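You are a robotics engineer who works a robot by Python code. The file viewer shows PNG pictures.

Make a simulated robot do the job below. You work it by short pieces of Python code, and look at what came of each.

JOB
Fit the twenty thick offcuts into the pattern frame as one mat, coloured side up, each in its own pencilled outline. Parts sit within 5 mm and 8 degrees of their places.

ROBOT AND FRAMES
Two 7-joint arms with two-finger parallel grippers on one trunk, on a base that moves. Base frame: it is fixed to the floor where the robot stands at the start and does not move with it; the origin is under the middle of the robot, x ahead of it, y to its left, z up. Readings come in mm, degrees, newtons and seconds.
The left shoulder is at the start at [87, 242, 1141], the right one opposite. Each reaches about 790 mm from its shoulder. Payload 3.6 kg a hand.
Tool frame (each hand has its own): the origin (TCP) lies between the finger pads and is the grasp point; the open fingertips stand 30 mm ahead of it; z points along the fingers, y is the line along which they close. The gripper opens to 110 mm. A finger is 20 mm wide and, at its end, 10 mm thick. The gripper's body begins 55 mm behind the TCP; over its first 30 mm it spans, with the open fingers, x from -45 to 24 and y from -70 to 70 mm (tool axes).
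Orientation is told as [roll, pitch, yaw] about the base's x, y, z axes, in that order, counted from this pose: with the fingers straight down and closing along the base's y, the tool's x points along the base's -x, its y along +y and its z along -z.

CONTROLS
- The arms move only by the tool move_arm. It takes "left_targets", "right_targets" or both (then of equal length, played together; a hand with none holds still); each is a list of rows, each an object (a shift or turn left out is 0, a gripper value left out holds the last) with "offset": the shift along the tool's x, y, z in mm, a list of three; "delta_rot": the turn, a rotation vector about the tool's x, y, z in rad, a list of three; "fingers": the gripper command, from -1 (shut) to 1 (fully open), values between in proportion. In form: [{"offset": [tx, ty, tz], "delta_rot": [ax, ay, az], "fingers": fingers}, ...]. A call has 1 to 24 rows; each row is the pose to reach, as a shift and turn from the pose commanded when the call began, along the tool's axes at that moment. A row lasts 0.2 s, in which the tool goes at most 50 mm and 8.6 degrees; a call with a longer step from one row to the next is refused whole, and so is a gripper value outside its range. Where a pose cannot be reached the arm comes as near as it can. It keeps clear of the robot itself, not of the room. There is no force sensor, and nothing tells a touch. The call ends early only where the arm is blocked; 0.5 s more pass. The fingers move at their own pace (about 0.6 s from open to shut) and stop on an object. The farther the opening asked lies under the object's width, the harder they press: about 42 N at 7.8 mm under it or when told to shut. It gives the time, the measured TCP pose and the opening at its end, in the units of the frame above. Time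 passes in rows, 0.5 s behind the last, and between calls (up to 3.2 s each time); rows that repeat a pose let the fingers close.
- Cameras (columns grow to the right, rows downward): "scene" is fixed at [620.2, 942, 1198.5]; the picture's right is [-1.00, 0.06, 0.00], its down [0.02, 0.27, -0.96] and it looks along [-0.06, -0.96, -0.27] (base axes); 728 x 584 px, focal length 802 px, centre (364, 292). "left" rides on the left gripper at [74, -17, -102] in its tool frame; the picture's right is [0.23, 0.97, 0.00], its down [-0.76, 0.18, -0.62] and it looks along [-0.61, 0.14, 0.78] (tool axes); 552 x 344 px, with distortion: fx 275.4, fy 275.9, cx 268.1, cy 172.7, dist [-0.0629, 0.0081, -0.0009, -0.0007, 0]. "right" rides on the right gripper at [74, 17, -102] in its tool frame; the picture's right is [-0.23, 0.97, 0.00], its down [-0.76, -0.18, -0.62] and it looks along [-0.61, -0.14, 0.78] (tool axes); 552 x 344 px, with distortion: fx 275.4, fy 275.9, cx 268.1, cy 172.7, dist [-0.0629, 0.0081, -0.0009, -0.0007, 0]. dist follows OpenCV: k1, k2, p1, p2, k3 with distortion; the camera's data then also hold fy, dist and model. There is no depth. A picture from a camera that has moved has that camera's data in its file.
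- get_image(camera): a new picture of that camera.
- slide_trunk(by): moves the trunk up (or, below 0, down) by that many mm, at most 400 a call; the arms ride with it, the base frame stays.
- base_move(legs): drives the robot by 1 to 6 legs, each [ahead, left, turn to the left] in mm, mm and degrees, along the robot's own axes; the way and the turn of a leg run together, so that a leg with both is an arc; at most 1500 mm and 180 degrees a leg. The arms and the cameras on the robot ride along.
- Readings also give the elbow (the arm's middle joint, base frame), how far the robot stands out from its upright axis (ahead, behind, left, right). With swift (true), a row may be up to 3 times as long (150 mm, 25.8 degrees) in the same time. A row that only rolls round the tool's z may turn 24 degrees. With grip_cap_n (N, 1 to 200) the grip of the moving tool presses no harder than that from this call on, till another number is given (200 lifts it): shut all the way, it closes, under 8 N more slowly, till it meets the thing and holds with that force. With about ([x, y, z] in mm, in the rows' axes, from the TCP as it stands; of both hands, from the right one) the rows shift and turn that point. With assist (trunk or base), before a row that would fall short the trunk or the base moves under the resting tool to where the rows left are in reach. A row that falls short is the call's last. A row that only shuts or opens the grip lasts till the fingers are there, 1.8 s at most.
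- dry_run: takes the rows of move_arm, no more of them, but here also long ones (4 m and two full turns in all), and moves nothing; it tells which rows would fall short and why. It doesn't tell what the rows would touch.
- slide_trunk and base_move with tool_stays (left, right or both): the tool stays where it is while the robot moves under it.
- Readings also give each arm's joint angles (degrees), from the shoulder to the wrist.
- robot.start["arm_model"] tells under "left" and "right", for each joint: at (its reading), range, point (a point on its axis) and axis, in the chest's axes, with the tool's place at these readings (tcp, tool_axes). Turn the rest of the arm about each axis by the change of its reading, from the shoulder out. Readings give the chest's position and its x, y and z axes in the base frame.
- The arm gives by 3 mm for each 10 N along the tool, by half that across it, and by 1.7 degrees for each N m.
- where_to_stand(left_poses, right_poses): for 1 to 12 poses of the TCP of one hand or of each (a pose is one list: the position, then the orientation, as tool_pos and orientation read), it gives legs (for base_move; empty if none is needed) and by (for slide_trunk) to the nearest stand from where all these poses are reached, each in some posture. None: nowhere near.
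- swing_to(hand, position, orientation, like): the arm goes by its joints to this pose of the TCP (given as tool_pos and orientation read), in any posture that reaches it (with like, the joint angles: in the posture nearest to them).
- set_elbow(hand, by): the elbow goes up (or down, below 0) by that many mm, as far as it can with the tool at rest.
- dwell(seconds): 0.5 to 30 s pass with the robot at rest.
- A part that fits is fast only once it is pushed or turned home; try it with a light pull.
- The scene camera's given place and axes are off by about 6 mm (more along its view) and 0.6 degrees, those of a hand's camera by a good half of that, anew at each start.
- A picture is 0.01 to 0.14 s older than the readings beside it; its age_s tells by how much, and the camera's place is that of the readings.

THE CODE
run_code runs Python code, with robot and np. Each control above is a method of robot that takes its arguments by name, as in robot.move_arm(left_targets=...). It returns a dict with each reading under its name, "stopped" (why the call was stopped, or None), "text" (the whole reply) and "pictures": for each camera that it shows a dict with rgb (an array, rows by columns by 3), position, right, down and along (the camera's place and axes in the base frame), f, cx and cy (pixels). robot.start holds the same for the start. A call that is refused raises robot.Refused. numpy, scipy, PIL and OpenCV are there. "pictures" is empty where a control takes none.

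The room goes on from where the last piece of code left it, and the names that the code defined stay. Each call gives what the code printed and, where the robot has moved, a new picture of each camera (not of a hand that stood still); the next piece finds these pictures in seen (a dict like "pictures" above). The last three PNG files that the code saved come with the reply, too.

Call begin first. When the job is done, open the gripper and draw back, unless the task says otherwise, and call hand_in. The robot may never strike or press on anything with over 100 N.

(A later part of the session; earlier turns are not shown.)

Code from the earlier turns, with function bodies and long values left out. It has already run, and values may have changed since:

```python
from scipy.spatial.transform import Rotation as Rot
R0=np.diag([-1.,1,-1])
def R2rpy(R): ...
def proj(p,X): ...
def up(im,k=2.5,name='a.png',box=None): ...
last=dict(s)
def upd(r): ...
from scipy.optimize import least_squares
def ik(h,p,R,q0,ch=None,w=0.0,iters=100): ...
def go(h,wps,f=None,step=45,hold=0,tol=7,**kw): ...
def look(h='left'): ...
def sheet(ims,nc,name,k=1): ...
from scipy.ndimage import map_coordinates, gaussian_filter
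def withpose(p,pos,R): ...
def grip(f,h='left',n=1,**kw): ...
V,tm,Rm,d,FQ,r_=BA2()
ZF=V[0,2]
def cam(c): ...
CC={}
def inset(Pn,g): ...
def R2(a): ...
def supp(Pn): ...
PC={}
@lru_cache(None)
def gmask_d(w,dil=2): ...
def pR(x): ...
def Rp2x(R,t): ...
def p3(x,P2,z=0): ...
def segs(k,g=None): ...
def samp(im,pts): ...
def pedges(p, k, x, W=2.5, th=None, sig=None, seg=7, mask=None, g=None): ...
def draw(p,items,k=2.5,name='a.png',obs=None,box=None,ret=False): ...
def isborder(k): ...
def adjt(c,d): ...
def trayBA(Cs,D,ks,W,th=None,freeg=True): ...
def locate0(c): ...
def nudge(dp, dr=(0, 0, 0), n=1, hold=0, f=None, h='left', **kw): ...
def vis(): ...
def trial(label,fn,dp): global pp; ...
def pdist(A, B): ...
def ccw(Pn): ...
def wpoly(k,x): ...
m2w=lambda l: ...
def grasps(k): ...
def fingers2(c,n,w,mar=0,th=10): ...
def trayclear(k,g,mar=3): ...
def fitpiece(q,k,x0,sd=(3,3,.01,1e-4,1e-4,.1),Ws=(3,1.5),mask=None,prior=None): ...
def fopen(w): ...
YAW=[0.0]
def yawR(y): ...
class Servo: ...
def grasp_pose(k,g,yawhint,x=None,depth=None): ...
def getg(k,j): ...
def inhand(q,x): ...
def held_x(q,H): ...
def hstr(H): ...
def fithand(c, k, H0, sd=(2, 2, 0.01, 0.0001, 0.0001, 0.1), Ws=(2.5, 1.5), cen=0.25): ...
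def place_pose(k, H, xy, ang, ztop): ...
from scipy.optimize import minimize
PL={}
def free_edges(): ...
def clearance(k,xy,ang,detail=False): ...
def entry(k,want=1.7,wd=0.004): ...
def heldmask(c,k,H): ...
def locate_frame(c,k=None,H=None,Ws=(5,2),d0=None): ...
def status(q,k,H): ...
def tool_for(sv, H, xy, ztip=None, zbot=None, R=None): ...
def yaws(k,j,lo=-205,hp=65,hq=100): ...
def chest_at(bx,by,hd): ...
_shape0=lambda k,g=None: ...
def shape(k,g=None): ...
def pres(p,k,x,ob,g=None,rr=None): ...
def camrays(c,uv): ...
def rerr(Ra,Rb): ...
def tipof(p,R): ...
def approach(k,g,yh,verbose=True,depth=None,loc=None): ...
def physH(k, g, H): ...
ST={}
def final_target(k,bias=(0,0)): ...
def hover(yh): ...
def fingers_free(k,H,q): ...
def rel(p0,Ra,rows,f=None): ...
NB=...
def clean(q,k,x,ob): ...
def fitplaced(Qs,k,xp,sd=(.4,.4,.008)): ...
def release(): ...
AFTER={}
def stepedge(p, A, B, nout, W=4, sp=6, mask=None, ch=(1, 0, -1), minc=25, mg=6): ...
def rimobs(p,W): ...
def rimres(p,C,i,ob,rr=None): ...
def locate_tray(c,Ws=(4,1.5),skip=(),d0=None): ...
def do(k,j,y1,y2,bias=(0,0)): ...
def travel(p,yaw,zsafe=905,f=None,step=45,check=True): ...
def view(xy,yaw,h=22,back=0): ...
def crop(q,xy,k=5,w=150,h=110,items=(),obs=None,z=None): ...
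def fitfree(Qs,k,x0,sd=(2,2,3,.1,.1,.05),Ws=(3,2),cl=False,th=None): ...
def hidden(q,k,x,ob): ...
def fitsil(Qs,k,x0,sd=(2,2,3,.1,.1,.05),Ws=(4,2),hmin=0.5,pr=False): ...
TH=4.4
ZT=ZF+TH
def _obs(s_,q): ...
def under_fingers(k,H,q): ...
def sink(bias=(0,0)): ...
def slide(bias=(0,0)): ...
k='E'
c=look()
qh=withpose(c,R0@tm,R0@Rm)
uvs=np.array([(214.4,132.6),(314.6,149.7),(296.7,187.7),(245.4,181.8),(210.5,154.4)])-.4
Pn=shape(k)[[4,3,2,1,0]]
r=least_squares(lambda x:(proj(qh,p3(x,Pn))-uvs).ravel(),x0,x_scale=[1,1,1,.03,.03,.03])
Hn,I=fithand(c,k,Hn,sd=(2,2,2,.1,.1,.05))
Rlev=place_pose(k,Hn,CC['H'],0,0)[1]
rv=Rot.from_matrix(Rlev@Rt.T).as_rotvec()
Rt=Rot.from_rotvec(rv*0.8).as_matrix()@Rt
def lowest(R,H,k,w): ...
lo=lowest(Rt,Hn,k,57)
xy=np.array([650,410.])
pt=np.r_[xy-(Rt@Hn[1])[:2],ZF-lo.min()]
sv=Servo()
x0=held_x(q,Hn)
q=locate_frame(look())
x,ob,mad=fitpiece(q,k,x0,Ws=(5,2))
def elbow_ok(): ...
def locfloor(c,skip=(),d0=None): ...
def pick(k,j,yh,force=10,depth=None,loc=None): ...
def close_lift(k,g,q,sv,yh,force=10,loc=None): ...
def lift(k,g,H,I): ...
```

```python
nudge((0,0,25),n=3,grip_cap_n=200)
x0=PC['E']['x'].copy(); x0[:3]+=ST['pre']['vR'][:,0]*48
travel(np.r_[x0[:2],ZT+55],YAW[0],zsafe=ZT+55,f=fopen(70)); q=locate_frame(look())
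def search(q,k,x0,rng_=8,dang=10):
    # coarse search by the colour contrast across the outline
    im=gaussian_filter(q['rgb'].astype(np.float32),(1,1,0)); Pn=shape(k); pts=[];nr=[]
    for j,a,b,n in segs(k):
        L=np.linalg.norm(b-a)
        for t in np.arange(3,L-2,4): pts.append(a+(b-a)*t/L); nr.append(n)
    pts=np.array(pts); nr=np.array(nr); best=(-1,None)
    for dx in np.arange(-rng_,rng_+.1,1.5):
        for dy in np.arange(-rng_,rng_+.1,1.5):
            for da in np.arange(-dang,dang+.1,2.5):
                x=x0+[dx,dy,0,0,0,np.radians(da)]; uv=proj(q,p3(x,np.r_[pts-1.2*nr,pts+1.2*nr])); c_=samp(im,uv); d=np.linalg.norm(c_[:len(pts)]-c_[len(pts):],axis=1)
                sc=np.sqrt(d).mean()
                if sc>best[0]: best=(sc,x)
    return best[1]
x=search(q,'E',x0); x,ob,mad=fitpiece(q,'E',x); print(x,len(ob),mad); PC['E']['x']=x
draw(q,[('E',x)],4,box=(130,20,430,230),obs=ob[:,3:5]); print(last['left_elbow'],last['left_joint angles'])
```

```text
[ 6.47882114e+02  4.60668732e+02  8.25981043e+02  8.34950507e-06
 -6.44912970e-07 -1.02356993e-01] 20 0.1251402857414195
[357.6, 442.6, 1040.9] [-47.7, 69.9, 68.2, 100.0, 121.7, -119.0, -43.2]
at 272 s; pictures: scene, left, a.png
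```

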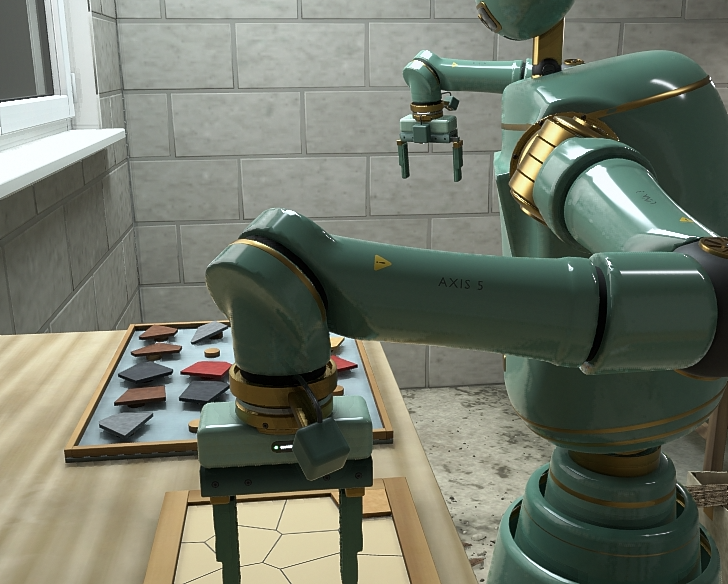

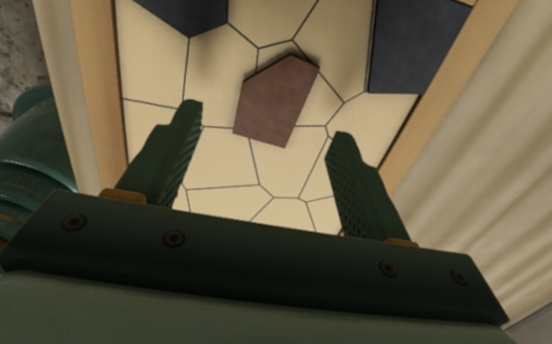

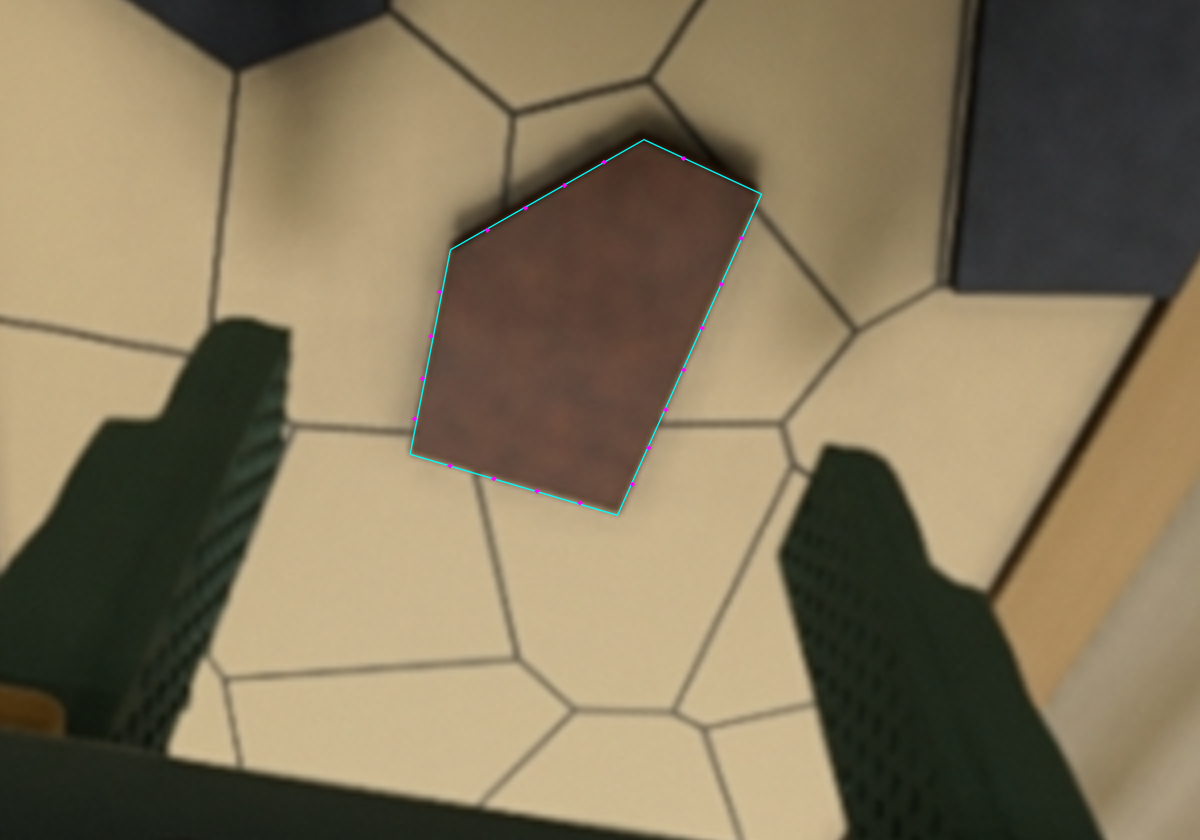

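```python
def reposture(p=(680,380,960),yaw=-40):
    travel(p,yaw)
    q0=np.array([105,80,-92,105,125,-108,75+yaw]); qq,e=ik('left',p,yawR(yaw),q0)
    upd(robot.swing_to(hand='left',position=[float(v) for v in p],orientation=[0,0,float(yaw)],like=[float(v) for v in qq])); print(last['left_joint angles'],last['left_elbow'])
reposture()
def elbow_ok(): pass
k='E'; g=getg(k,3); yh=-92; pg,Rg=grasp_pose(k,g,yh); travel(pg+[0,0,25],R2rpy(Rg)[2],f=fopen(g['w']+8))
sv,q=approach(k,g,yh,loc=locfloor); ims=[]
for under in (-1.0,0.6):
    grip(fopen(g['w']-under),n=3,grip_cap_n=200); c=look(); q2=locate_frame(c); H0=inhand(q2,PC[k]['x']); H,I=fithand(c,k,H0,sd=(3,1,.1,1e-4,1e-4,.03),cen=5)
    print(under,c['w'],g['w'],hstr(H0),'|',hstr(H),I['n'],I['mad']); ims.append(draw(I['q'],[(k,I['x'])],4,box=(170,60,390,210),ret=True))
sheet(ims,2,'a.png'); print(last['left_joint angles'])
```

```text
[-30.7, 79.6, 60.3, 105.9, 138.4, -136.7, 30.5] [413.7, 441.3, 1065.0]
 +7 [ 0.36 -0.28 -6.86] [-0.22 -0.25 -0.31] [0.05 0.05 0.09] 75
 at [-0.67  1.61  0.58] [-0.3 -1.1 -0.3 -0.1 -0.2 -0.1] [0.04 0.06 0.09] 73 0.02
 at [-0.72  1.53  0.32] [-0.2 -1.2 -0.2 -0.1 -0.3 -0.1] [0.04 0.06 0.09] 74 0.02
 at [0.23 0.41 0.5 ] [-0.1 -1.5  1.2 -0.2 -0.2 -0. ] [0.04 0.07 0.09] 70 0.02
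-1.0 40.4 39.169395867190424 xy [-5.1   1.39] depth 2.31 tilt [ 0.2  -0.11] yaw 86.73 | xy [-5.2   1.48] depth 2.28 tilt [ 0.2  -0.11] yaw 86.66 17 0.10374777901808092
0.6 39.4 39.169395867190424 xy [-5.03  1.44] depth 2.33 tilt [ 0.23 -0.1 ] yaw 86.73 | xy [-5.49  1.54] depth 2.36 tilt [ 0.23 -0.1 ] yaw 86.79 18 0.09438263612334019
[-15.8, 61.0, 47.5, 96.4, 116.0, -135.2, -46.0]
at 287 s; pictures: scene, left, a.png
```

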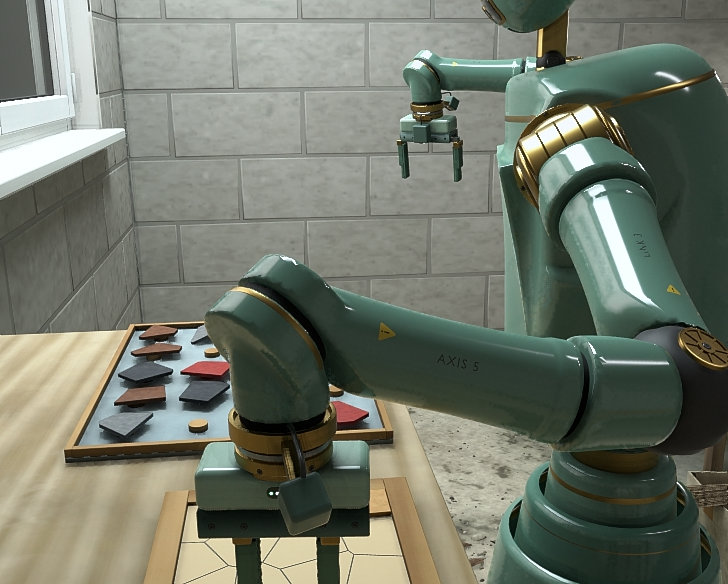

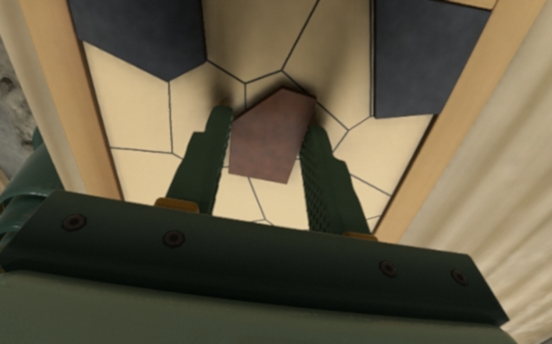

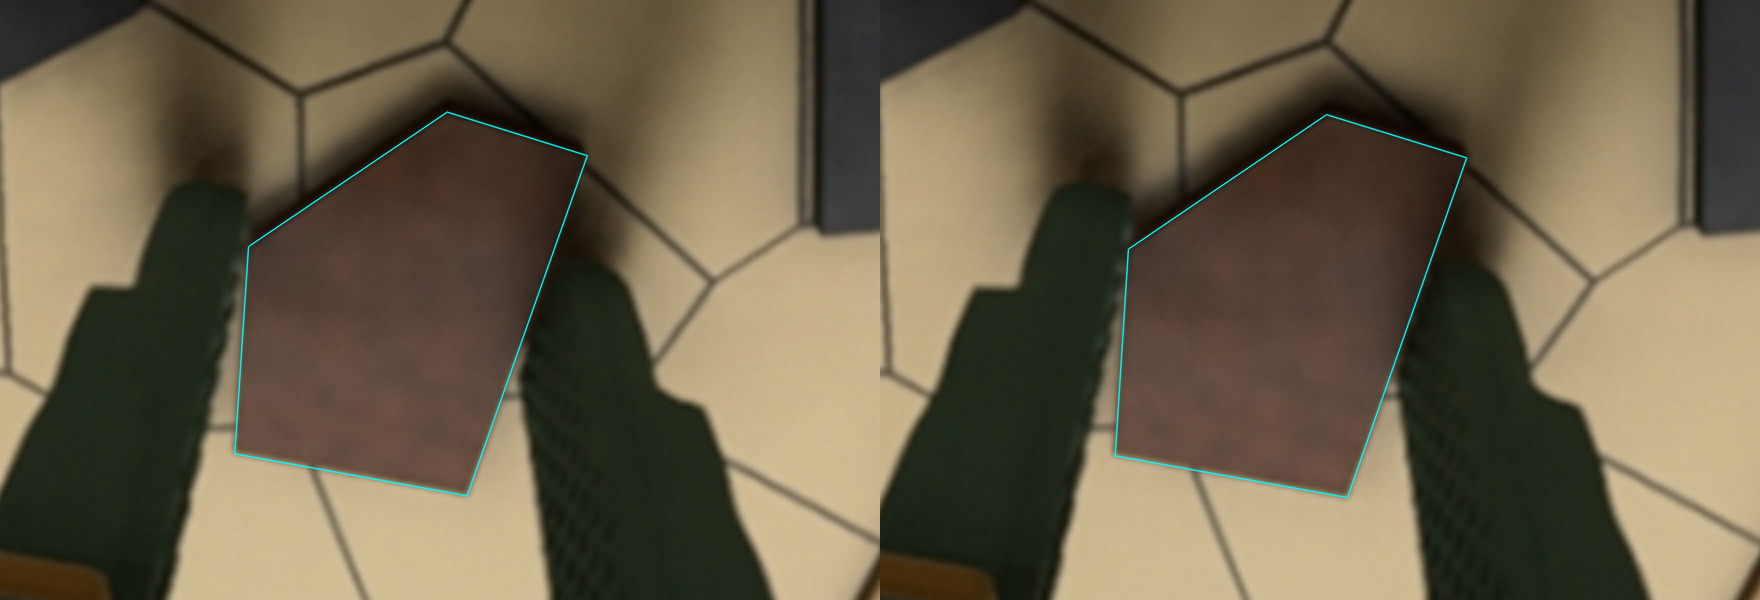

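```python
upd(robot.dwell(seconds=3)); c=look(); H1,I=fithand(c,k,H,sd=(3,1,.1,1e-4,1e-4,.03),cen=5); print(c['w'],hstr(H1),I['n'],I['mad'])
q2=locate_frame(c); H0=physH(k,g,inhand(q2,PC[k]['x'])); H,I=fithand(c,k,H0,sd=(1,.3,.1,1e-4,1e-4,.006)); print(hstr(H))
lift(k,g,H,I)
upd(robot.dwell(seconds=3)); c=look(); H1,I=fithand(c,k,H,sd=(2,2,2,.1,.1,.05)); print('free',c['w'],hstr(H1),I['n'],I['mad'])
print(last['text'])
```

```text
39.4 xy [-5.45  1.57] depth 2.38 tilt [ 0.23 -0.1 ] yaw 86.77 18 0.09062916580400149
xy [-5.46  1.6 ] depth 2.36 tilt [ 0.23 -0.11] yaw 86.70
 lifted w 39.4 xy [-5.41  1.68] depth 2.36 tilt [ 0.23 -0.11] yaw 86.44 18 0.05
free 39.4 xy [-4.59  1.42] depth 4.03 tilt [0.18 1.23] yaw 86.38 19 0.056163540608039186
taken
at 294 s; pictures: scene, left, a.png
```

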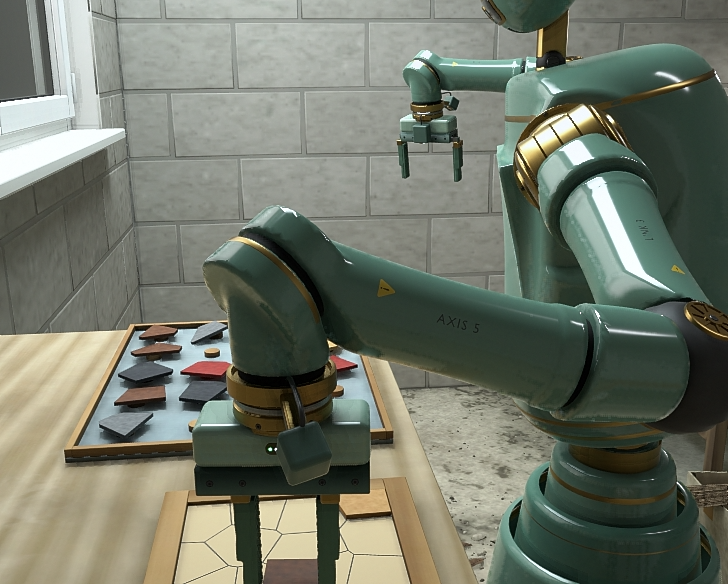

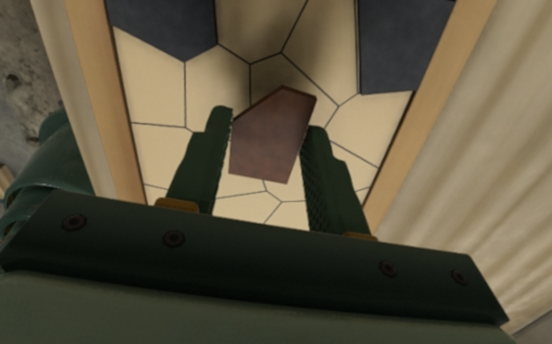

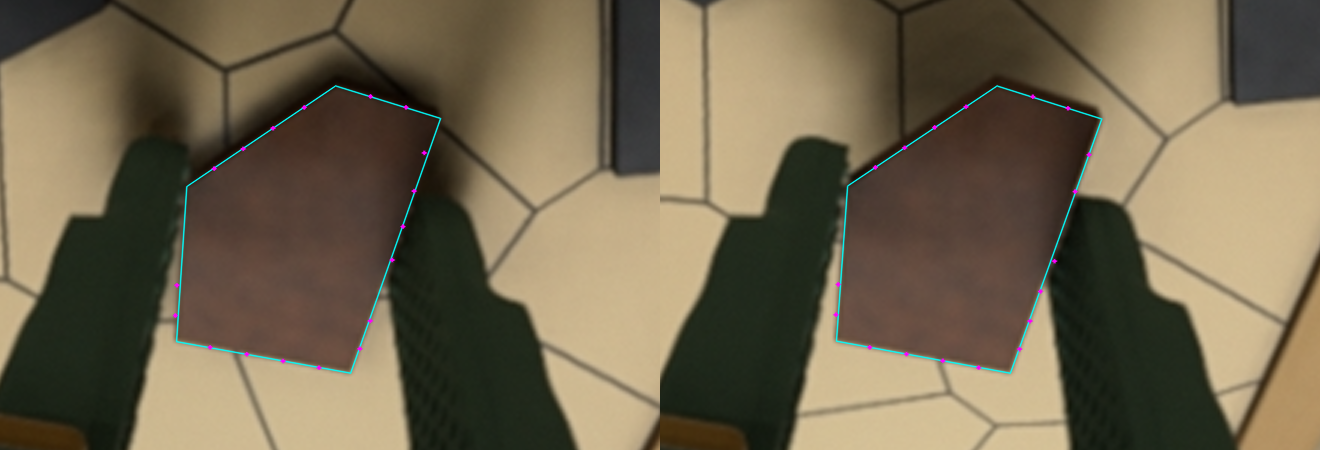

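```python
UNDER=0.9
def close_lift(k,g,q,sv,yh,force=10,loc=None):
    loc=loc or locate_tray; ST['pre']=q
    for tr in range(4):
        grip(fopen(g['w']-UNDER),n=3,grip_cap_n=200); w=last['left_gripper_width']; c=look(); ST['c1']=c
        q2=loc(c,skip=(k,),d0=q['d']); sv.obs(q2); H0=physH(k,g,inhand(q2,PC[k]['x'])); dep=30-H0[1][2]
        print(' closed w %.1f (model %.1f)'%(w,g['w']),hstr(H0),np.round(q2['sd'],2),q2['ks'])
        H,I=fithand(c,k,H0,sd=(1,.3,.1,1e-4,1e-4,.006)); print(' fit',hstr(H),I['n'],'%.2f'%I['mad'])
        if not(-0.55<w-g['w']<1.0) or I['n']<8 or I['mad']>0.3:
            draw(I['q'],[(k,I['x'])],5,box=(170,60,390,210),obs=I['ob'][:,3:5]); ST.update(tmp=(k,g,H,I)); raise RuntimeError('grip differs')
        if 1.1<dep<2.35: break
        grip(fopen(g['w']+7),n=2); q=loc(look(),skip=(k,)); sv.obs(q)
        x,ob,mad=fitpiece(q,k,PC[k]['x']); assert len(ob)>=8 and mad<0.25,(len(ob),mad); PC[k]['x']=x
        pg,Rg=grasp_pose(k,g,yh); sv.to(tipof(pg,Rg)-sv.R@[0,0,30]); q=loc(look()); sv.obs(q)
    else: raise RuntimeError('depth')
    lift(k,g,H,I)
hover(-87); sink(); release(); print(last['left_joint angles'],last['left_elbow'],last['chest position'])
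```

```text
entry [-1.06  0.94] -0.00 {'far': 1.65, 'right': 1.65}
 hand xy [-5.44  1.76] depth 2.36 tilt [ 0.23 -0.11] yaw 86.35 13 0.11 dx -0.01
  dxy [-2.18  1.4 ] ang 0.06 bottom-top 6.80 tip-top 8.85 tilt [-0.1 -0.1] clr {'far': 2.71, 'right': 2.16} | n 72 mad 0.02 sd [0.06 0.12 0.18]
  dxy [-1.97  1.41] ang 0.01 bottom-top 1.84 tip-top 3.89 tilt [-0.1 -0. ] clr {'far': 2.53, 'right': 2.17} | n 71 mad 0.02 sd [0.06 0.11 0.18]
  dxy [-0.35  2.16] ang 0.04 bottom-top 0.78 tip-top 2.83 tilt [-0.1 -0.1] clr {'far': 0.85, 'right': 2.81} | n 74 mad 0.02 sd [0.05 0.11 0.18]
  dxy [-0.97  1.12] ang 0.03 bottom-top 1.27 tip-top 3.32 tilt [-0.1 -0.1] clr {'far': 1.53, 'right': 1.81} | n 73 mad 0.02 sd [0.05 0.11 0.18]
 under fingers {'rim'}
 in dxy [-1.43  1.23] ang 0.03 bottom-top -1.85 tip-top 0.20 tilt [-0.1 -0.1] clr {'far': 1.99, 'right': 1.96} | n 73 mad 0.02 sd [0.05 0.1  0.18]
  hand dx -0.16 n 14 mad 0.05
 sl dxy [0.08 1.07] ang 0.06 bottom-top -2.45 tip-top -0.40 tilt [-0.  -0.1] clr {'far': 0.48, 'right': 1.7} | n 75 mad 0.02 sd [0.05 0.11 0.18]
 sl dxy [-0.97  0.16] ang 0.01 bottom-top -1.83 tip-top 0.22 tilt [-0.1 -0.1] clr {'far': 1.6, 'right': 0.87} | n 72 mad 0.02 sd [0.05 0.1  0.18]
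 sl dxy [-0.84  0.14] ang 0.03 bottom-top -1.84 tip-top 0.21 tilt [-0.1 -0.1] clr {'far': 1.46, 'right': 0.83} | n 72 mad 0.02 sd [0.05 0.1  0.18]
 op dxy [-0.02 -0.17] ang 0.03 bottom-top -1.68 tip-top 0.38 tilt [-0.1 -0.1] clr {'far': 0.67, 'right': 0.47} | n 72 mad 0.02 sd [0.05 0.1  0.17]
 placed E [-0.03 -0.59] ang -0.02 2 0.04 {'far': 0.71, 'right': 0.06} | all edges [-1.15 -0.51] 0.32 10 0.10
[-22.3, 92.2, 29.1, 104.6, 120.9, -100.1, -28.2] [458.7, 430.0, 1107.2] [289.2, -99.7, 1103.4]
at 303 s; pictures: scene, left, a.png
```

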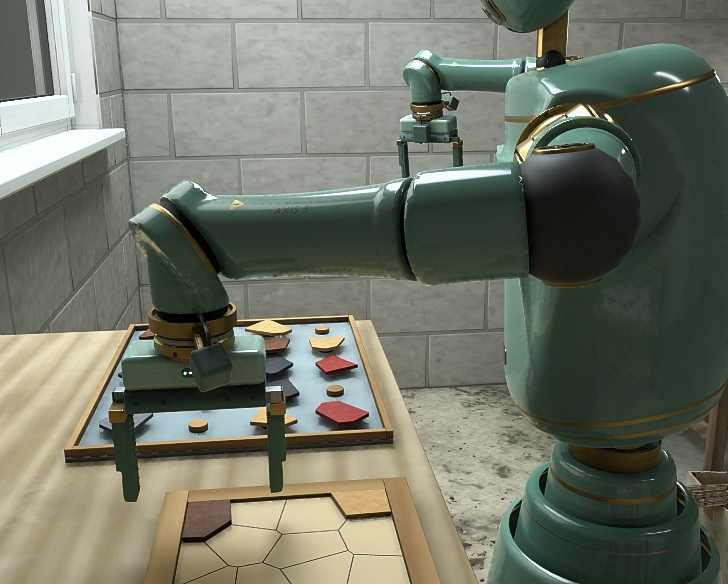

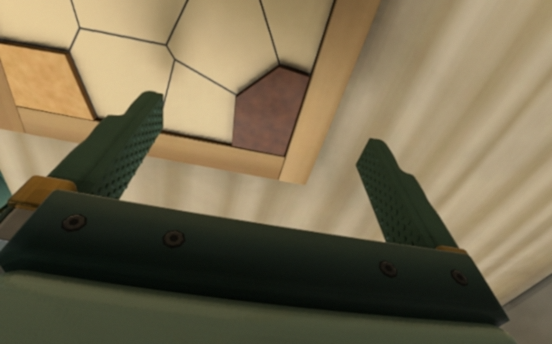

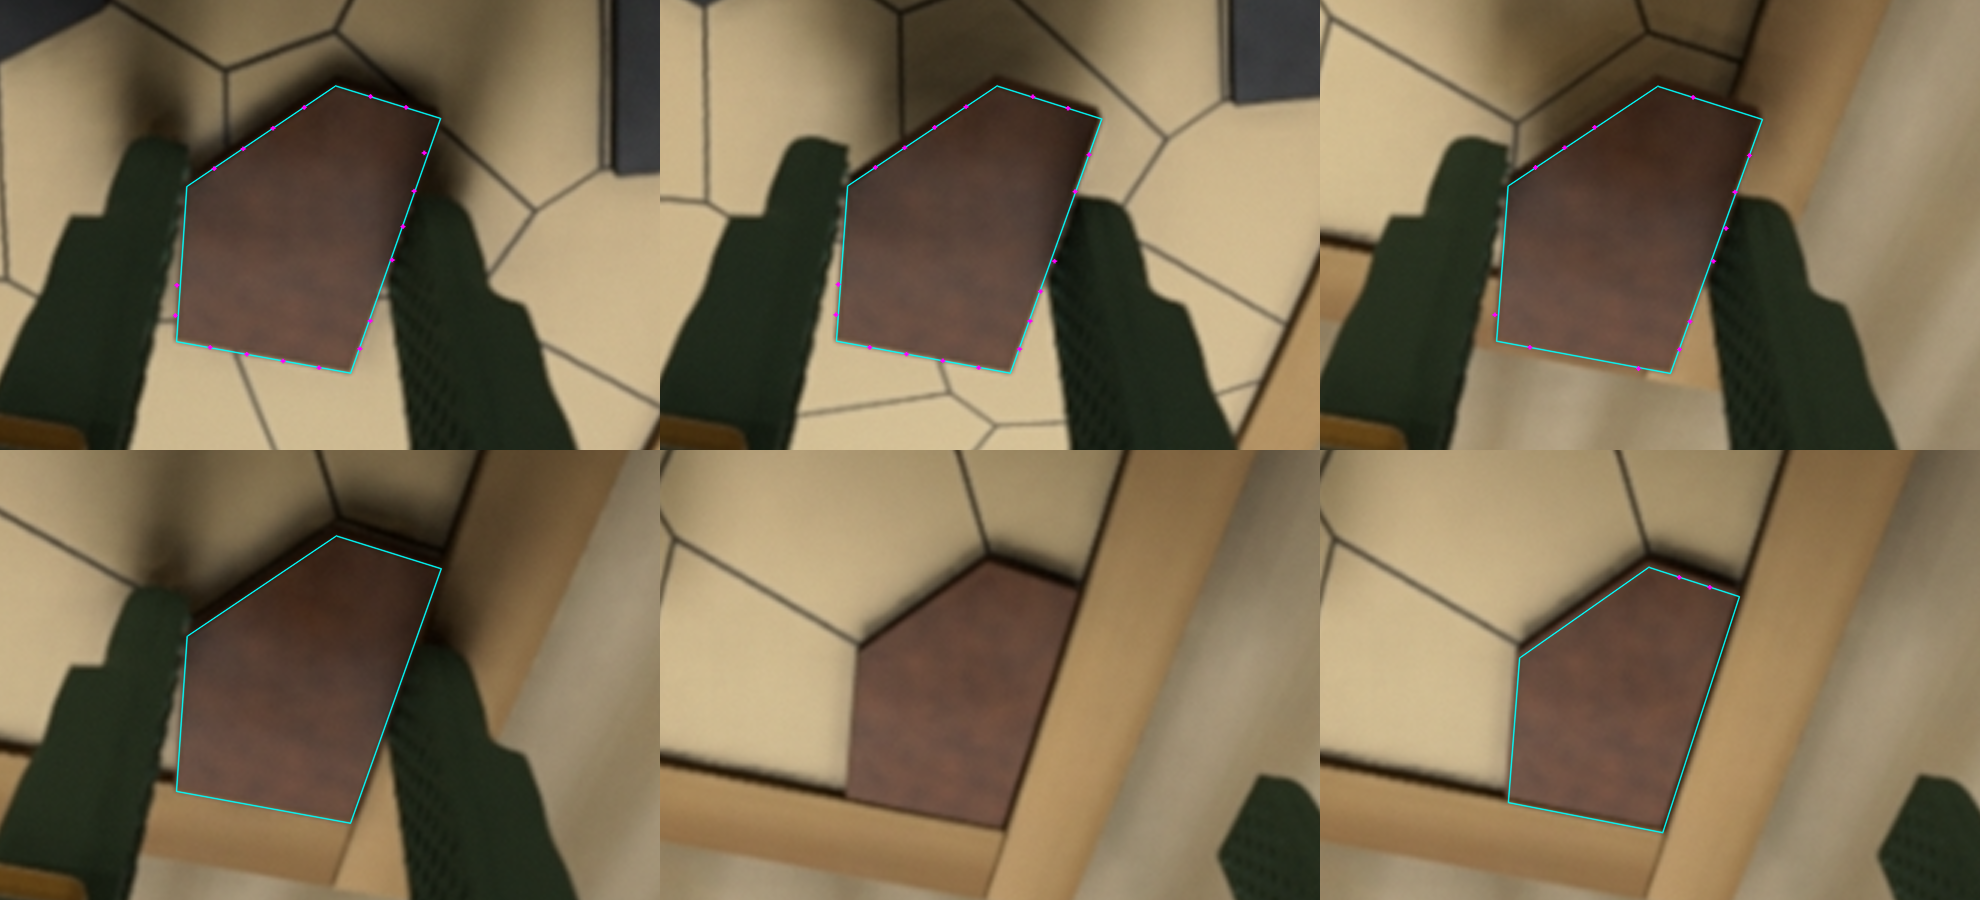

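```python
def measure(ks,xy=None,sd=(.8,.8,.012),extra=(),show=None,h=22):
    N=[];Pp=[]
    for k in ks:
        for j,a,b,n in segs(k):
            if NB[k][j] is not None and NB[k][j] not in PL and np.linalg.norm(b-a)>9: N.append((np.degrees(np.arctan2(n[1],n[0])),np.linalg.norm(b-a),(a+b)/2+CC[k]))
    ys=[]; todo=list(range(len(N)))
    while todo:
        sc=lambda y:sum(N[i][1]**.5*(1+.3*np.cos(np.radians(N[i][0]-y-13))) for i in todo if abs((N[i][0]-y-13+180)%360-180)<48)
        y=max(range(-215,96,10),key=sc); cov=[i for i in todo if abs((N[i][0]-y-13+180)%360-180)<48]
        if not cov: break
        ys.append((y,np.mean([N[i][2] for i in cov],0))); todo=[i for i in todo if i not in cov]
    ys.sort(key=lambda t:t[0],reverse=bool(ys) and abs(YAW[0]-max(t[0] for t in ys))<abs(YAW[0]-min(t[0] for t in ys)))
    Qs=[view(c_,y,h) for y,c_ in ys]+list(extra)
    for k in ks:
        x,O,mad=fitplaced(Qs,k,PL[k],sd); d=x-PL[k]; PL[k]=x
        print(' meas',k,np.round(x[:2]-CC[k],2),'ang %.2f'%np.degrees(x[5]),'chg',np.round(d[:2],2),[len(o[1]) for o in O],'%.2f'%mad,clearance(k,x[:2],x[5],True))
    if show and Qs: sheet([crop(q,c_,4,170,120,items=list(PL.items())) for q,(y,c_) in zip(Qs,ys)],3,show)
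    return Qs
PL['E'][:2]=CC['E']+[-0.5,0]
Qs=measure(['E'],show='a.png')
travel([700,330,960],-40)
qq,e=ik('left',[700,330,960],yawR(-40),[105,80,-92,105,125,-108,35]); print(np.round(qq),e)
upd(robot.swing_to(hand='left',position=[700,330,960],orientation=[0,0,-40],like=[105,80,-92,105,125,-108,35])); print(last['left_joint angles'],last['left_elbow'])
```

```text
meas E [-0.9   0.68] ang -0.36 chg [-0.4   0.68] [8, 2] 0.06 {'far': 1.32, 'right': 1.28}
[ 111.   93.  -88.  108.  136. -123.   31.] 8.971462180104767e-07
[76.5, 93.9, -53.7, 109.1, 136.3, -121.1, 29.4] [431.5, 437.9, 1106.7]
at 323 s; pictures: scene, left
```

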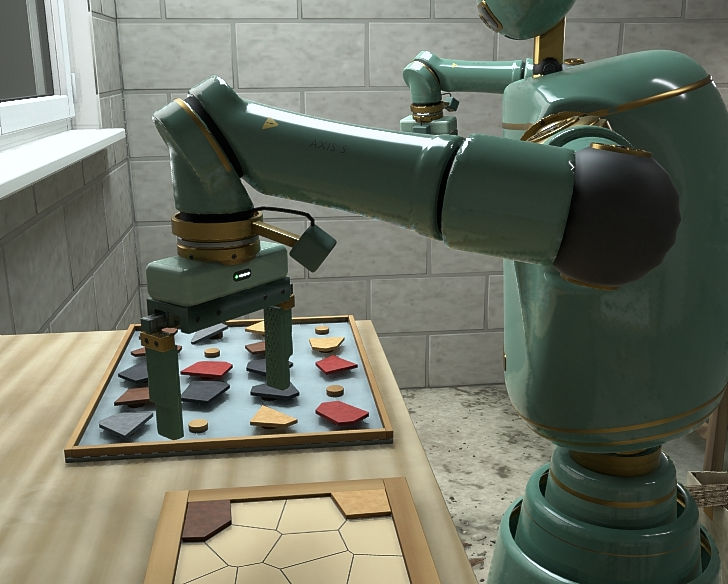

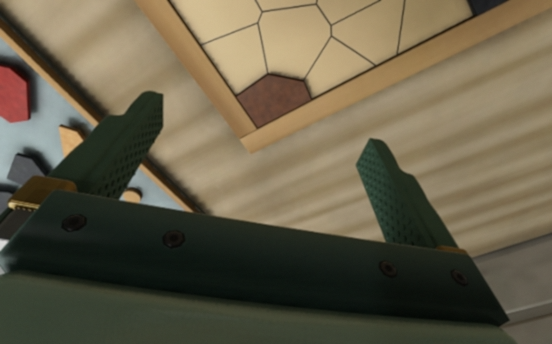

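```python
def sheet(ims,nc,name,k=1):
    h=max(i.shape[0] for i in ims); w=max(i.shape[1] for i in ims); nc=min(nc,len(ims)); nr=-(-len(ims)//nc); S=np.zeros((nr*h,nc*w,3),np.uint8)
    for i,im in enumerate(ims): S[i//nc*h:i//nc*h+im.shape[0],i%nc*w:i%nc*w+im.shape[1]]=im
    up(S,min(k,1700/S.shape[1]),name)
def final_target(k,bias=None,gap=0.7):
    # lean toward the rim and the pieces already there, to leave room for those to come
    if bias is None:
        bias=np.zeros(2)
        for j,a,b,n in segs(k):
            if NB[k][j] is None or NB[k][j] in PL: bias+=n*np.linalg.norm(b-a)/50
        bias=bias*0.8/max(1,np.linalg.norm(bias))
    def f(z):
        cl=clearance(k,CC[k]+z[:2],0); want=np.r_[[0.3]*4,[gap]*(len(cl)-4)]
        return 20*np.sum(np.clip(want-cl,0,None)**2)+np.sum((z[:2]-bias)**2)
    z=minimize(f,np.zeros(2),method='Nelder-Mead',options=dict(xatol=.02,fatol=1e-5,initial_simplex=np.r_[np.zeros((1,2)),np.eye(2)*.5])).x
    return CC[k]+z[:2],0
def release():
    k,H,q=ST['k'],ST['H'],ST['q']; xb=held_x(q,H)
    grip(fopen(last['left_gripper_width']+4.5),n=2); q3=locate_frame(look(),k,H); ST['q3']=q3; print(' op',status(q3,k,H))
    x0=(held_x(q3,H)+xb)/2; x0[2:5]=[ZT,0,0]; PL[k]=x0
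    nudge((0,0,6),n=2); nudge((0,0,19),n=2,hold=1,f=1); c=look()
    q=locate_frame(c); ST['q']=q; AFTER[k]=q
    ST['ims']+=[draw(q,[],3,box=(170,30,390,180),ret=True),draw(q,list(PL.items()),3,box=(170,30,390,180),ret=True)]
    sheet(ST['ims'],3,'a.png')
def posture():
    q=last['left_joint angles']
    if q[0]<60:
        travel([700,330,960],-40); upd(robot.swing_to(hand='left',position=[700,330,960],orientation=[0,0,-40],like=[105,80,-92,105,125,-108,35])); print(' posture',last['left_joint angles'])
def finish(y2,bias=None):
    hover(y2); sink(bias); release(); k=ST['k']; measure([k],sd=(.5,.5,.008),extra=[ST['q']]); print(last['left_joint angles'],last['time_s'])
def do(k,j,y1,y2,bias=None):
    posture(); pick(k,j,y1); finish(y2,bias)
do('J',0,-151,-98)
```

```text
+7 [ 0.26  0.06 -6.51] [-0.25  0.05 -0.01] [0.09 0.08 0.13] INHJK01
 at [-0.17 -0.87 -0.49] [ 0.8 -1.4 -0.3 -0.3  0.3 -0.2] [0.09 0.08 0.13] INHJK01 0.06
 at [-0.51 -0.51  0.63] [-0.1 -0.5  1.  -0.3  0.3 -0.2] [0.09 0.08 0.13] INHJK01 0.05
 at [-0.6  -0.52  0.57] [-0.1 -0.6  1.  -0.3  0.3 -0.2] [0.09 0.08 0.13] INHJK01 0.05
 at [ 0.3  -0.57  0.32] [ 2.1 -1.   0.6 -0.3  0.2 -0.2] [0.09 0.08 0.13] INHJK01 0.04
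 closed w 48.2 (model 48.3) xy [11.61 -3.78] depth 2.10 tilt [ 0.29 -0.16] yaw 97.95 [0.12 0.17 0.18] INHK01
 fit xy [12.24 -3.59] depth 2.17 tilt [ 0.29 -0.16] yaw 97.64 21 0.04
 lifted w 48.2 xy [12.21 -3.63] depth 2.17 tilt [ 0.29 -0.16] yaw 97.53 20 0.09
 entry [-1.29  0.99] -0.15 {'right': 1.65, 'E': 1.64}
 hand xy [11.91 -3.46] depth 2.17 tilt [ 0.29 -0.16] yaw 97.57 17 0.08 dx -0.31
  dxy [-2.94  0.51] ang -0.47 bottom-top 4.97 tip-top 7.21 tilt [-0.3 -0. ] clr {'right': 1.14, 'E': 3.4} | n 29 mad 0.02 sd [0.12 0.1  0.18]
  dxy [-0.73  0.27] ang -0.45 bottom-top 2.22 tip-top 4.40 tilt [-0.   0.1] clr {'right': 0.77, 'E': 1.25} | n 31 mad 0.02 sd [0.1  0.1  0.17]
  dxy [-1.44  1.26] ang -0.45 bottom-top 1.98 tip-top 4.18 tilt [-0.1  0.1] clr {'right': 1.81, 'E': 1.82} | n 33 mad 0.02 sd [0.1  0.1  0.17]
 under fingers {'E', 'rim'}
 in dxy [-1.22  1.35] ang -0.43 bottom-top -1.54 tip-top 0.66 tilt [-0.1  0.2] clr {'right': 1.89, 'E': 1.59} | n 33 mad 0.02 sd [0.1  0.09 0.17]
  hand dx -0.38 n 20 mad 0.10
 sl dxy [-1.04  0.26] ang -0.46 bottom-top -0.84 tip-top 1.38 tilt [-0.2  0.1] clr {'right': 0.78, 'E': 1.56} | n 33 mad 0.02 sd [0.1  0.09 0.17]
 sl dxy [-0.97  0.12] ang -0.46 bottom-top -0.80 tip-top 1.41 tilt [-0.2  0.1] clr {'right': 0.63, 'E': 1.51} | n 32 mad 0.02 sd [0.1  0.09 0.17]
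 sl dxy [-0.63 -0.7 ] ang -0.42 bottom-top -2.21 tip-top 0.01 tilt [-0.2  0. ] clr {'right': -0.18, 'E': 1.3} | n 31 mad 0.02 sd [0.1  0.09 0.17]
 op dxy [-1.29 -0.83] ang -0.38 bottom-top -2.81 tip-top -0.49 tilt [-0.6  0.1] clr {'right': -0.26, 'E': 1.98} | n 32 mad 0.02 sd [0.09 0.09 0.17]
 meas J [-1.08 -0.25] ang -0.39 chg [-0.12  0.51] [6, 5, 0] 0.01 {'right': 0.3, 'E': 1.68}
[36.7, 102.2, -37.4, 112.9, 121.0, -87.1, 118.3] 356.0
at 356 s; pictures: scene, left, a.png
```

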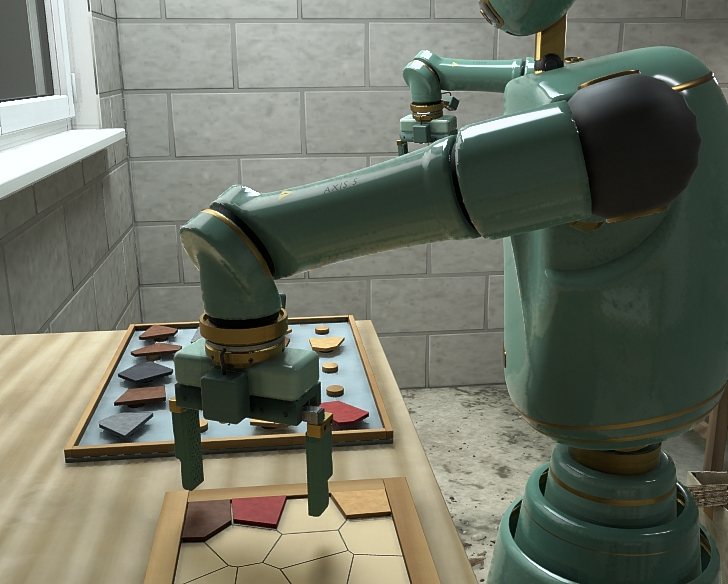

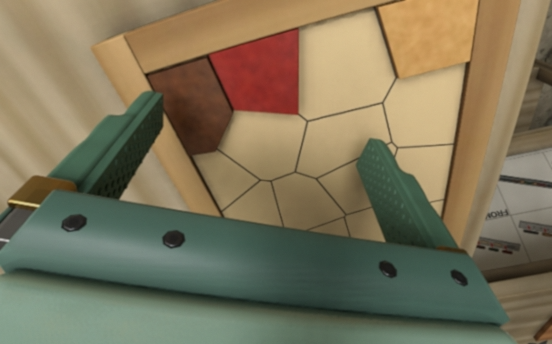

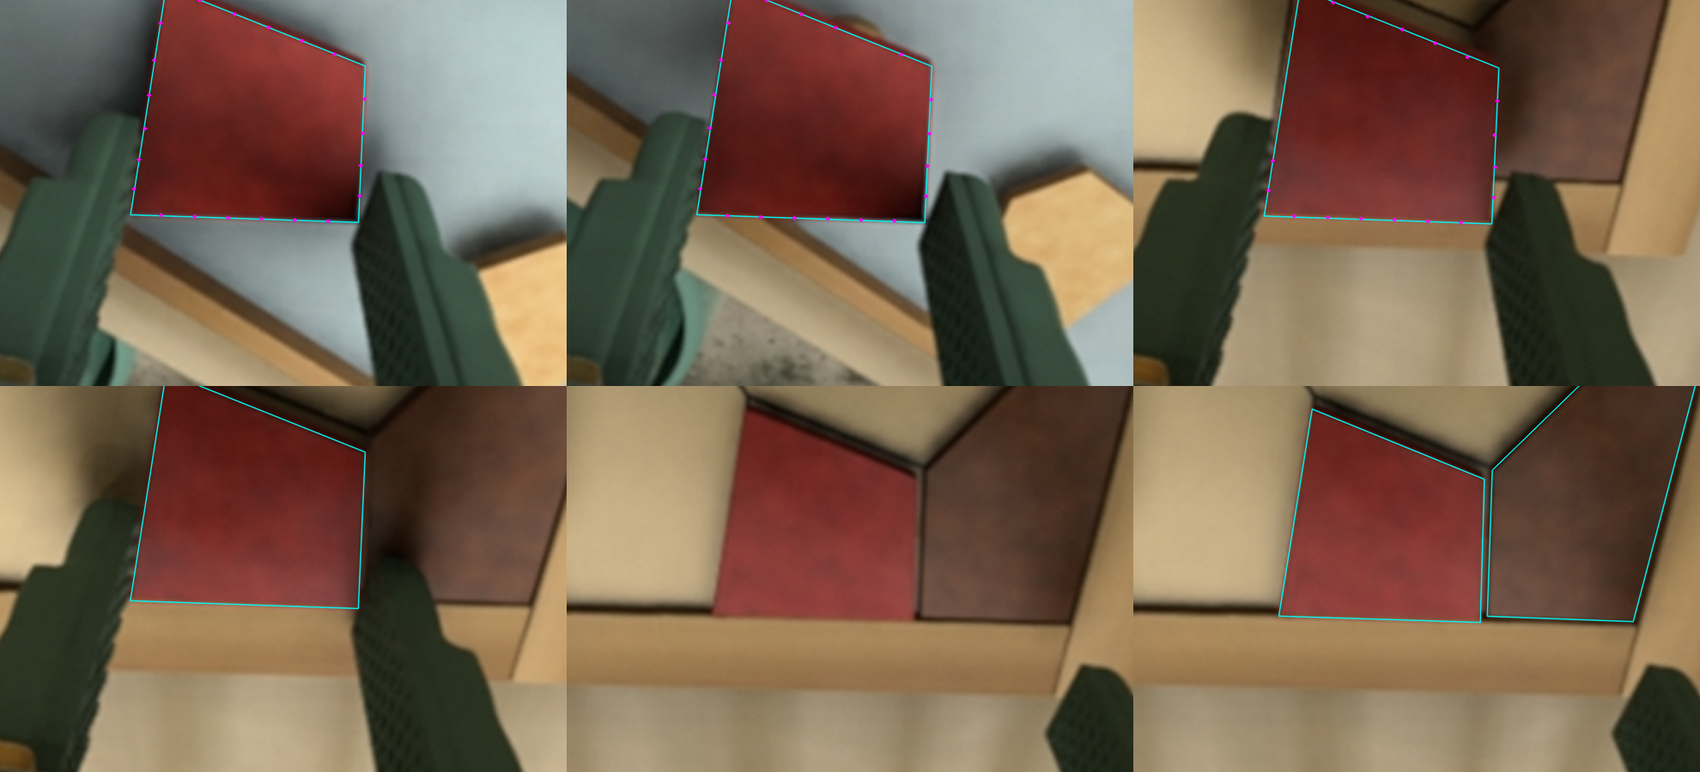

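```python
do('O',3,37,-98)
```

```text
posture [83.7, 93.5, -61.6, 108.9, 135.2, -120.7, 29.3]
 +7 [-0.5  -1.06 -6.93] [-0.02 -0.17  0.08] [0.08 0.08 0.11] QOFRS23
 at [ 0.04  0.23 -0.07] [-2.   0.3  1.3 -0.2 -0.4  0.1] [0.08 0.08 0.1 ] QOFRS23 0.07
 closed w 56.3 (model 56.5) xy [-2.47  3.28] depth 2.44 tilt [-0.13 -0.08] yaw 97.95 [0.09 0.13 0.13] BQFRS23
 fit xy [-2.64  3.08] depth 2.35 tilt [-0.13 -0.08] yaw 97.78 21 0.11
 closed w 56.3 (model 56.5) xy [-2.41  3.28] depth 2.03 tilt [-0.24  0.  ] yaw 97.95 [0.09 0.15 0.14] BQFRS23
 fit xy [-2.92  3.1 ] depth 1.97 tilt [-0.24  0.  ] yaw 97.67 21 0.11
 lifted w 56.3 xy [-2.89  2.99] depth 1.97 tilt [-0.24  0.  ] yaw 97.51 22 0.10
 entry [-0.54  4.42] -0.38 {'T': 1.54, 'J': 1.54}
 hand xy [-3.03  2.97] depth 1.97 tilt [-0.24  0.  ] yaw 97.65 20 0.17 dx -0.13
  dxy [-0.88  4.04] ang -0.47 bottom-top 3.78 tip-top 6.20 tilt [-0.1  0.3] clr {'T': 1.06, 'J': 1.79} | n 61 mad 0.01 sd [0.08 0.08 0.14]
  dxy [-1.4   3.86] ang -0.45 bottom-top 3.06 tip-top 5.48 tilt [-0.1  0.3] clr {'T': 0.52, 'J': 2.29} | n 61 mad 0.01 sd [0.08 0.08 0.14]
  dxy [-0.82  4.76] ang -0.45 bottom-top 2.50 tip-top 4.92 tilt [-0.1  0.3] clr {'T': 1.35, 'J': 1.84} | n 63 mad 0.01 sd [0.08 0.08 0.14]
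 under fingers {'T', 'J'}
 in dxy [-0.73  4.84] ang -0.41 bottom-top -1.22 tip-top 1.20 tilt [-0.2  0.3] clr {'T': 1.48, 'J': 1.78} | n 69 mad 0.01 sd [0.07 0.07 0.13]
  hand dx -0.46 n 14 mad 0.13
 sl dxy [-0.47  0.42] ang -0.45 bottom-top -1.78 tip-top 0.64 tilt [-0.1  0.3] clr {'right': 0.95, 'T': 0.32, 'J': 0.86} | n 44 mad 0.01 sd [0.11 0.08 0.13]
 op dxy [-0.12  0.32] ang -0.44 bottom-top -1.22 tip-top 1.20 tilt [-0.1  0.3] clr {'right': 0.83, 'T': 0.63, 'J': 0.51} | n 45 mad 0.01 sd [0.11 0.08 0.13]
 meas O [-0.51  0.34] ang -0.13 chg [-0.21 -0.04] [7, 0] 0.04 {'right': 0.97, 'T': 0.38, 'J': 0.81}
[47.3, 113.5, -55.6, 124.3, 117.2, -75.0, 143.7] 390.3
at 390 s; pictures: scene, left, a.png
```

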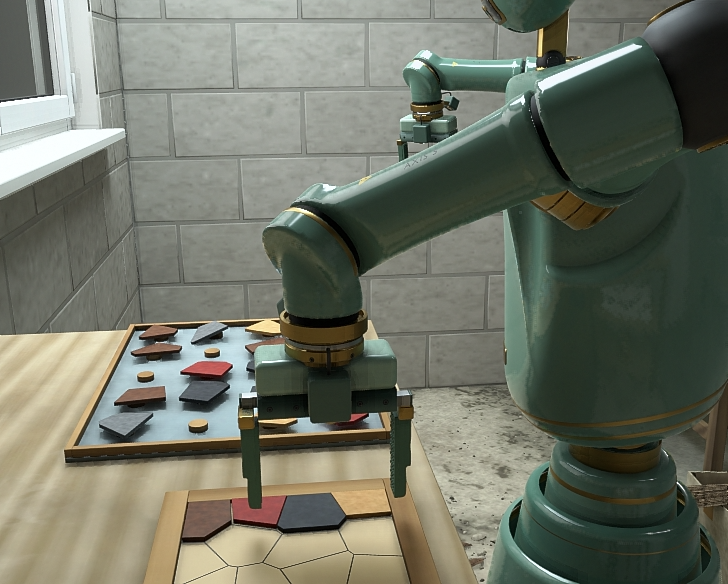

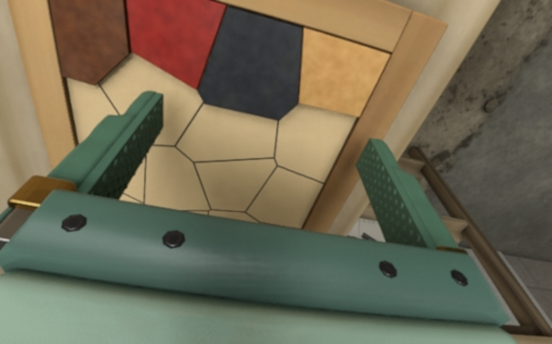

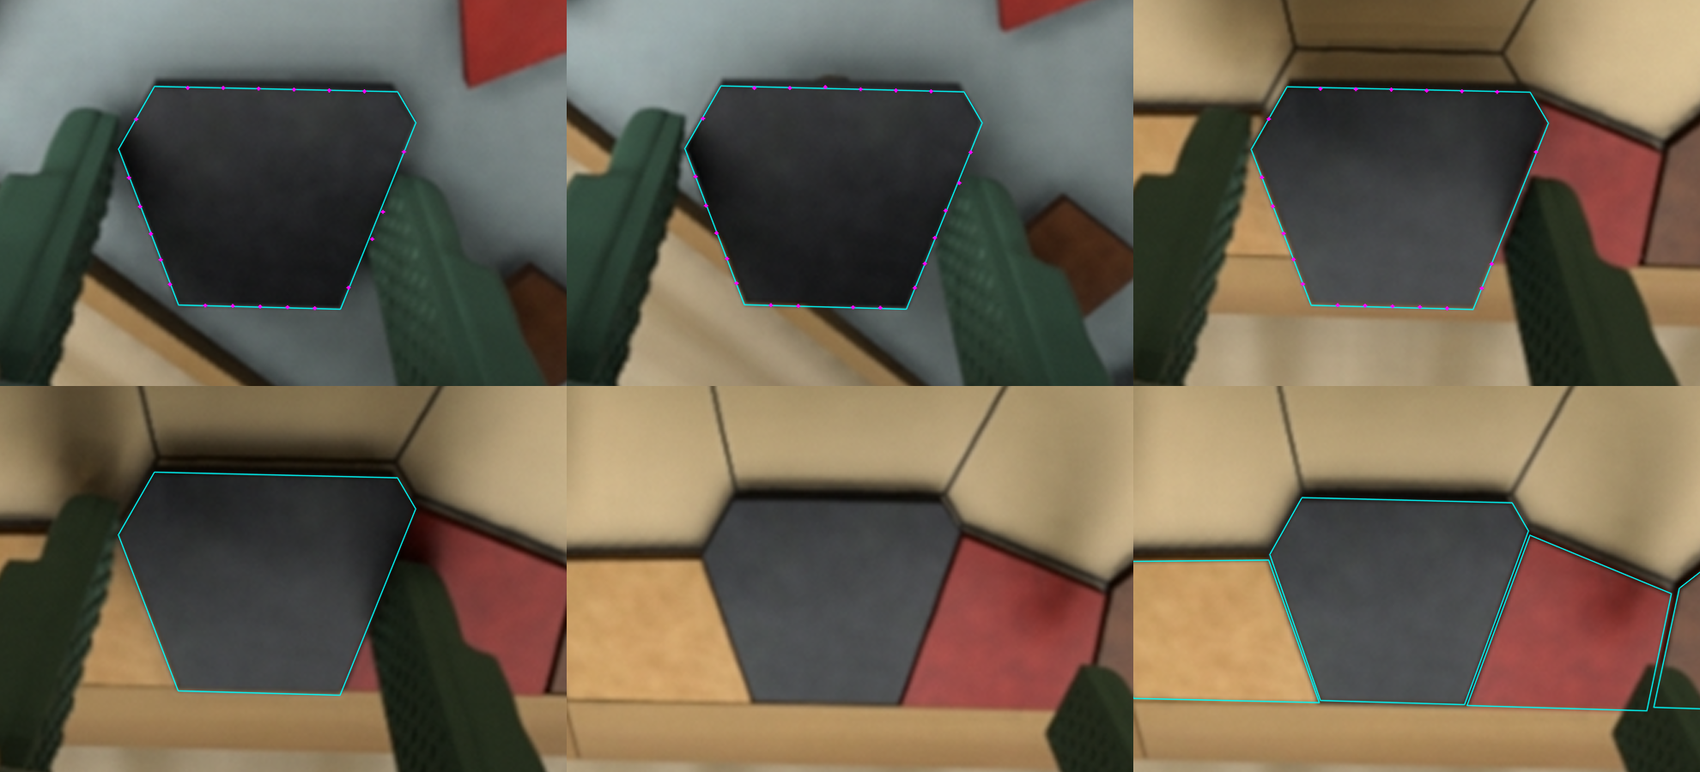

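```python
do('S',0,-197,-87)
```

```text
posture [79.0, 93.9, -55.4, 109.1, 137.1, -122.3, 30.3]
 +7 [-0.68  1.85 -5.53] [ 0.16 -0.    0.08] [0.06 0.06 0.06] QRSINH1
 at [ 0.21 -0.26 -0.47] [-1.3  0.7  0.3  0.4 -0.1  0.2] [0.06 0.06 0.06] QRSINH1 0.05
 closed w 46.2 (model 47.4) xy [ 8.7  -2.36] depth 1.59 tilt [-0.17  0.04] yaw 86.55 [0.07 0.1  0.07] QRINH1
 fit xy [ 8.92 -1.16] depth 1.71 tilt [-0.17  0.04] yaw 86.83 11 0.20
Traceback (most recent call last):
  File "code73", line 2, in <module>
    do('S',0,-197,-87)
    ~~^^^^^^^^^^^^^^^^
  File "code71", line 33, in do
    posture(); pick(k,j,y1); finish(y2,bias)
               ~~~~^^^^^^^^
  File "code65", line 13, in pick
    return close_lift(k,g,q,sv,yh,force,loc)
  File "code69", line 11, in close_lift
    draw(I['q'],[(k,I['x'])],5,box=(170,60,390,210),obs=I['ob'][:,3:5]); ST.update(tmp=(k,g,H,I)); raise RuntimeError('grip differs')
                                                                                                   ^^^^^^^^^^^^^^^^^^^^^^^^^^^^^^^^^^
RuntimeError: grip differs
at 407 s; pictures: scene, left, a.png
```

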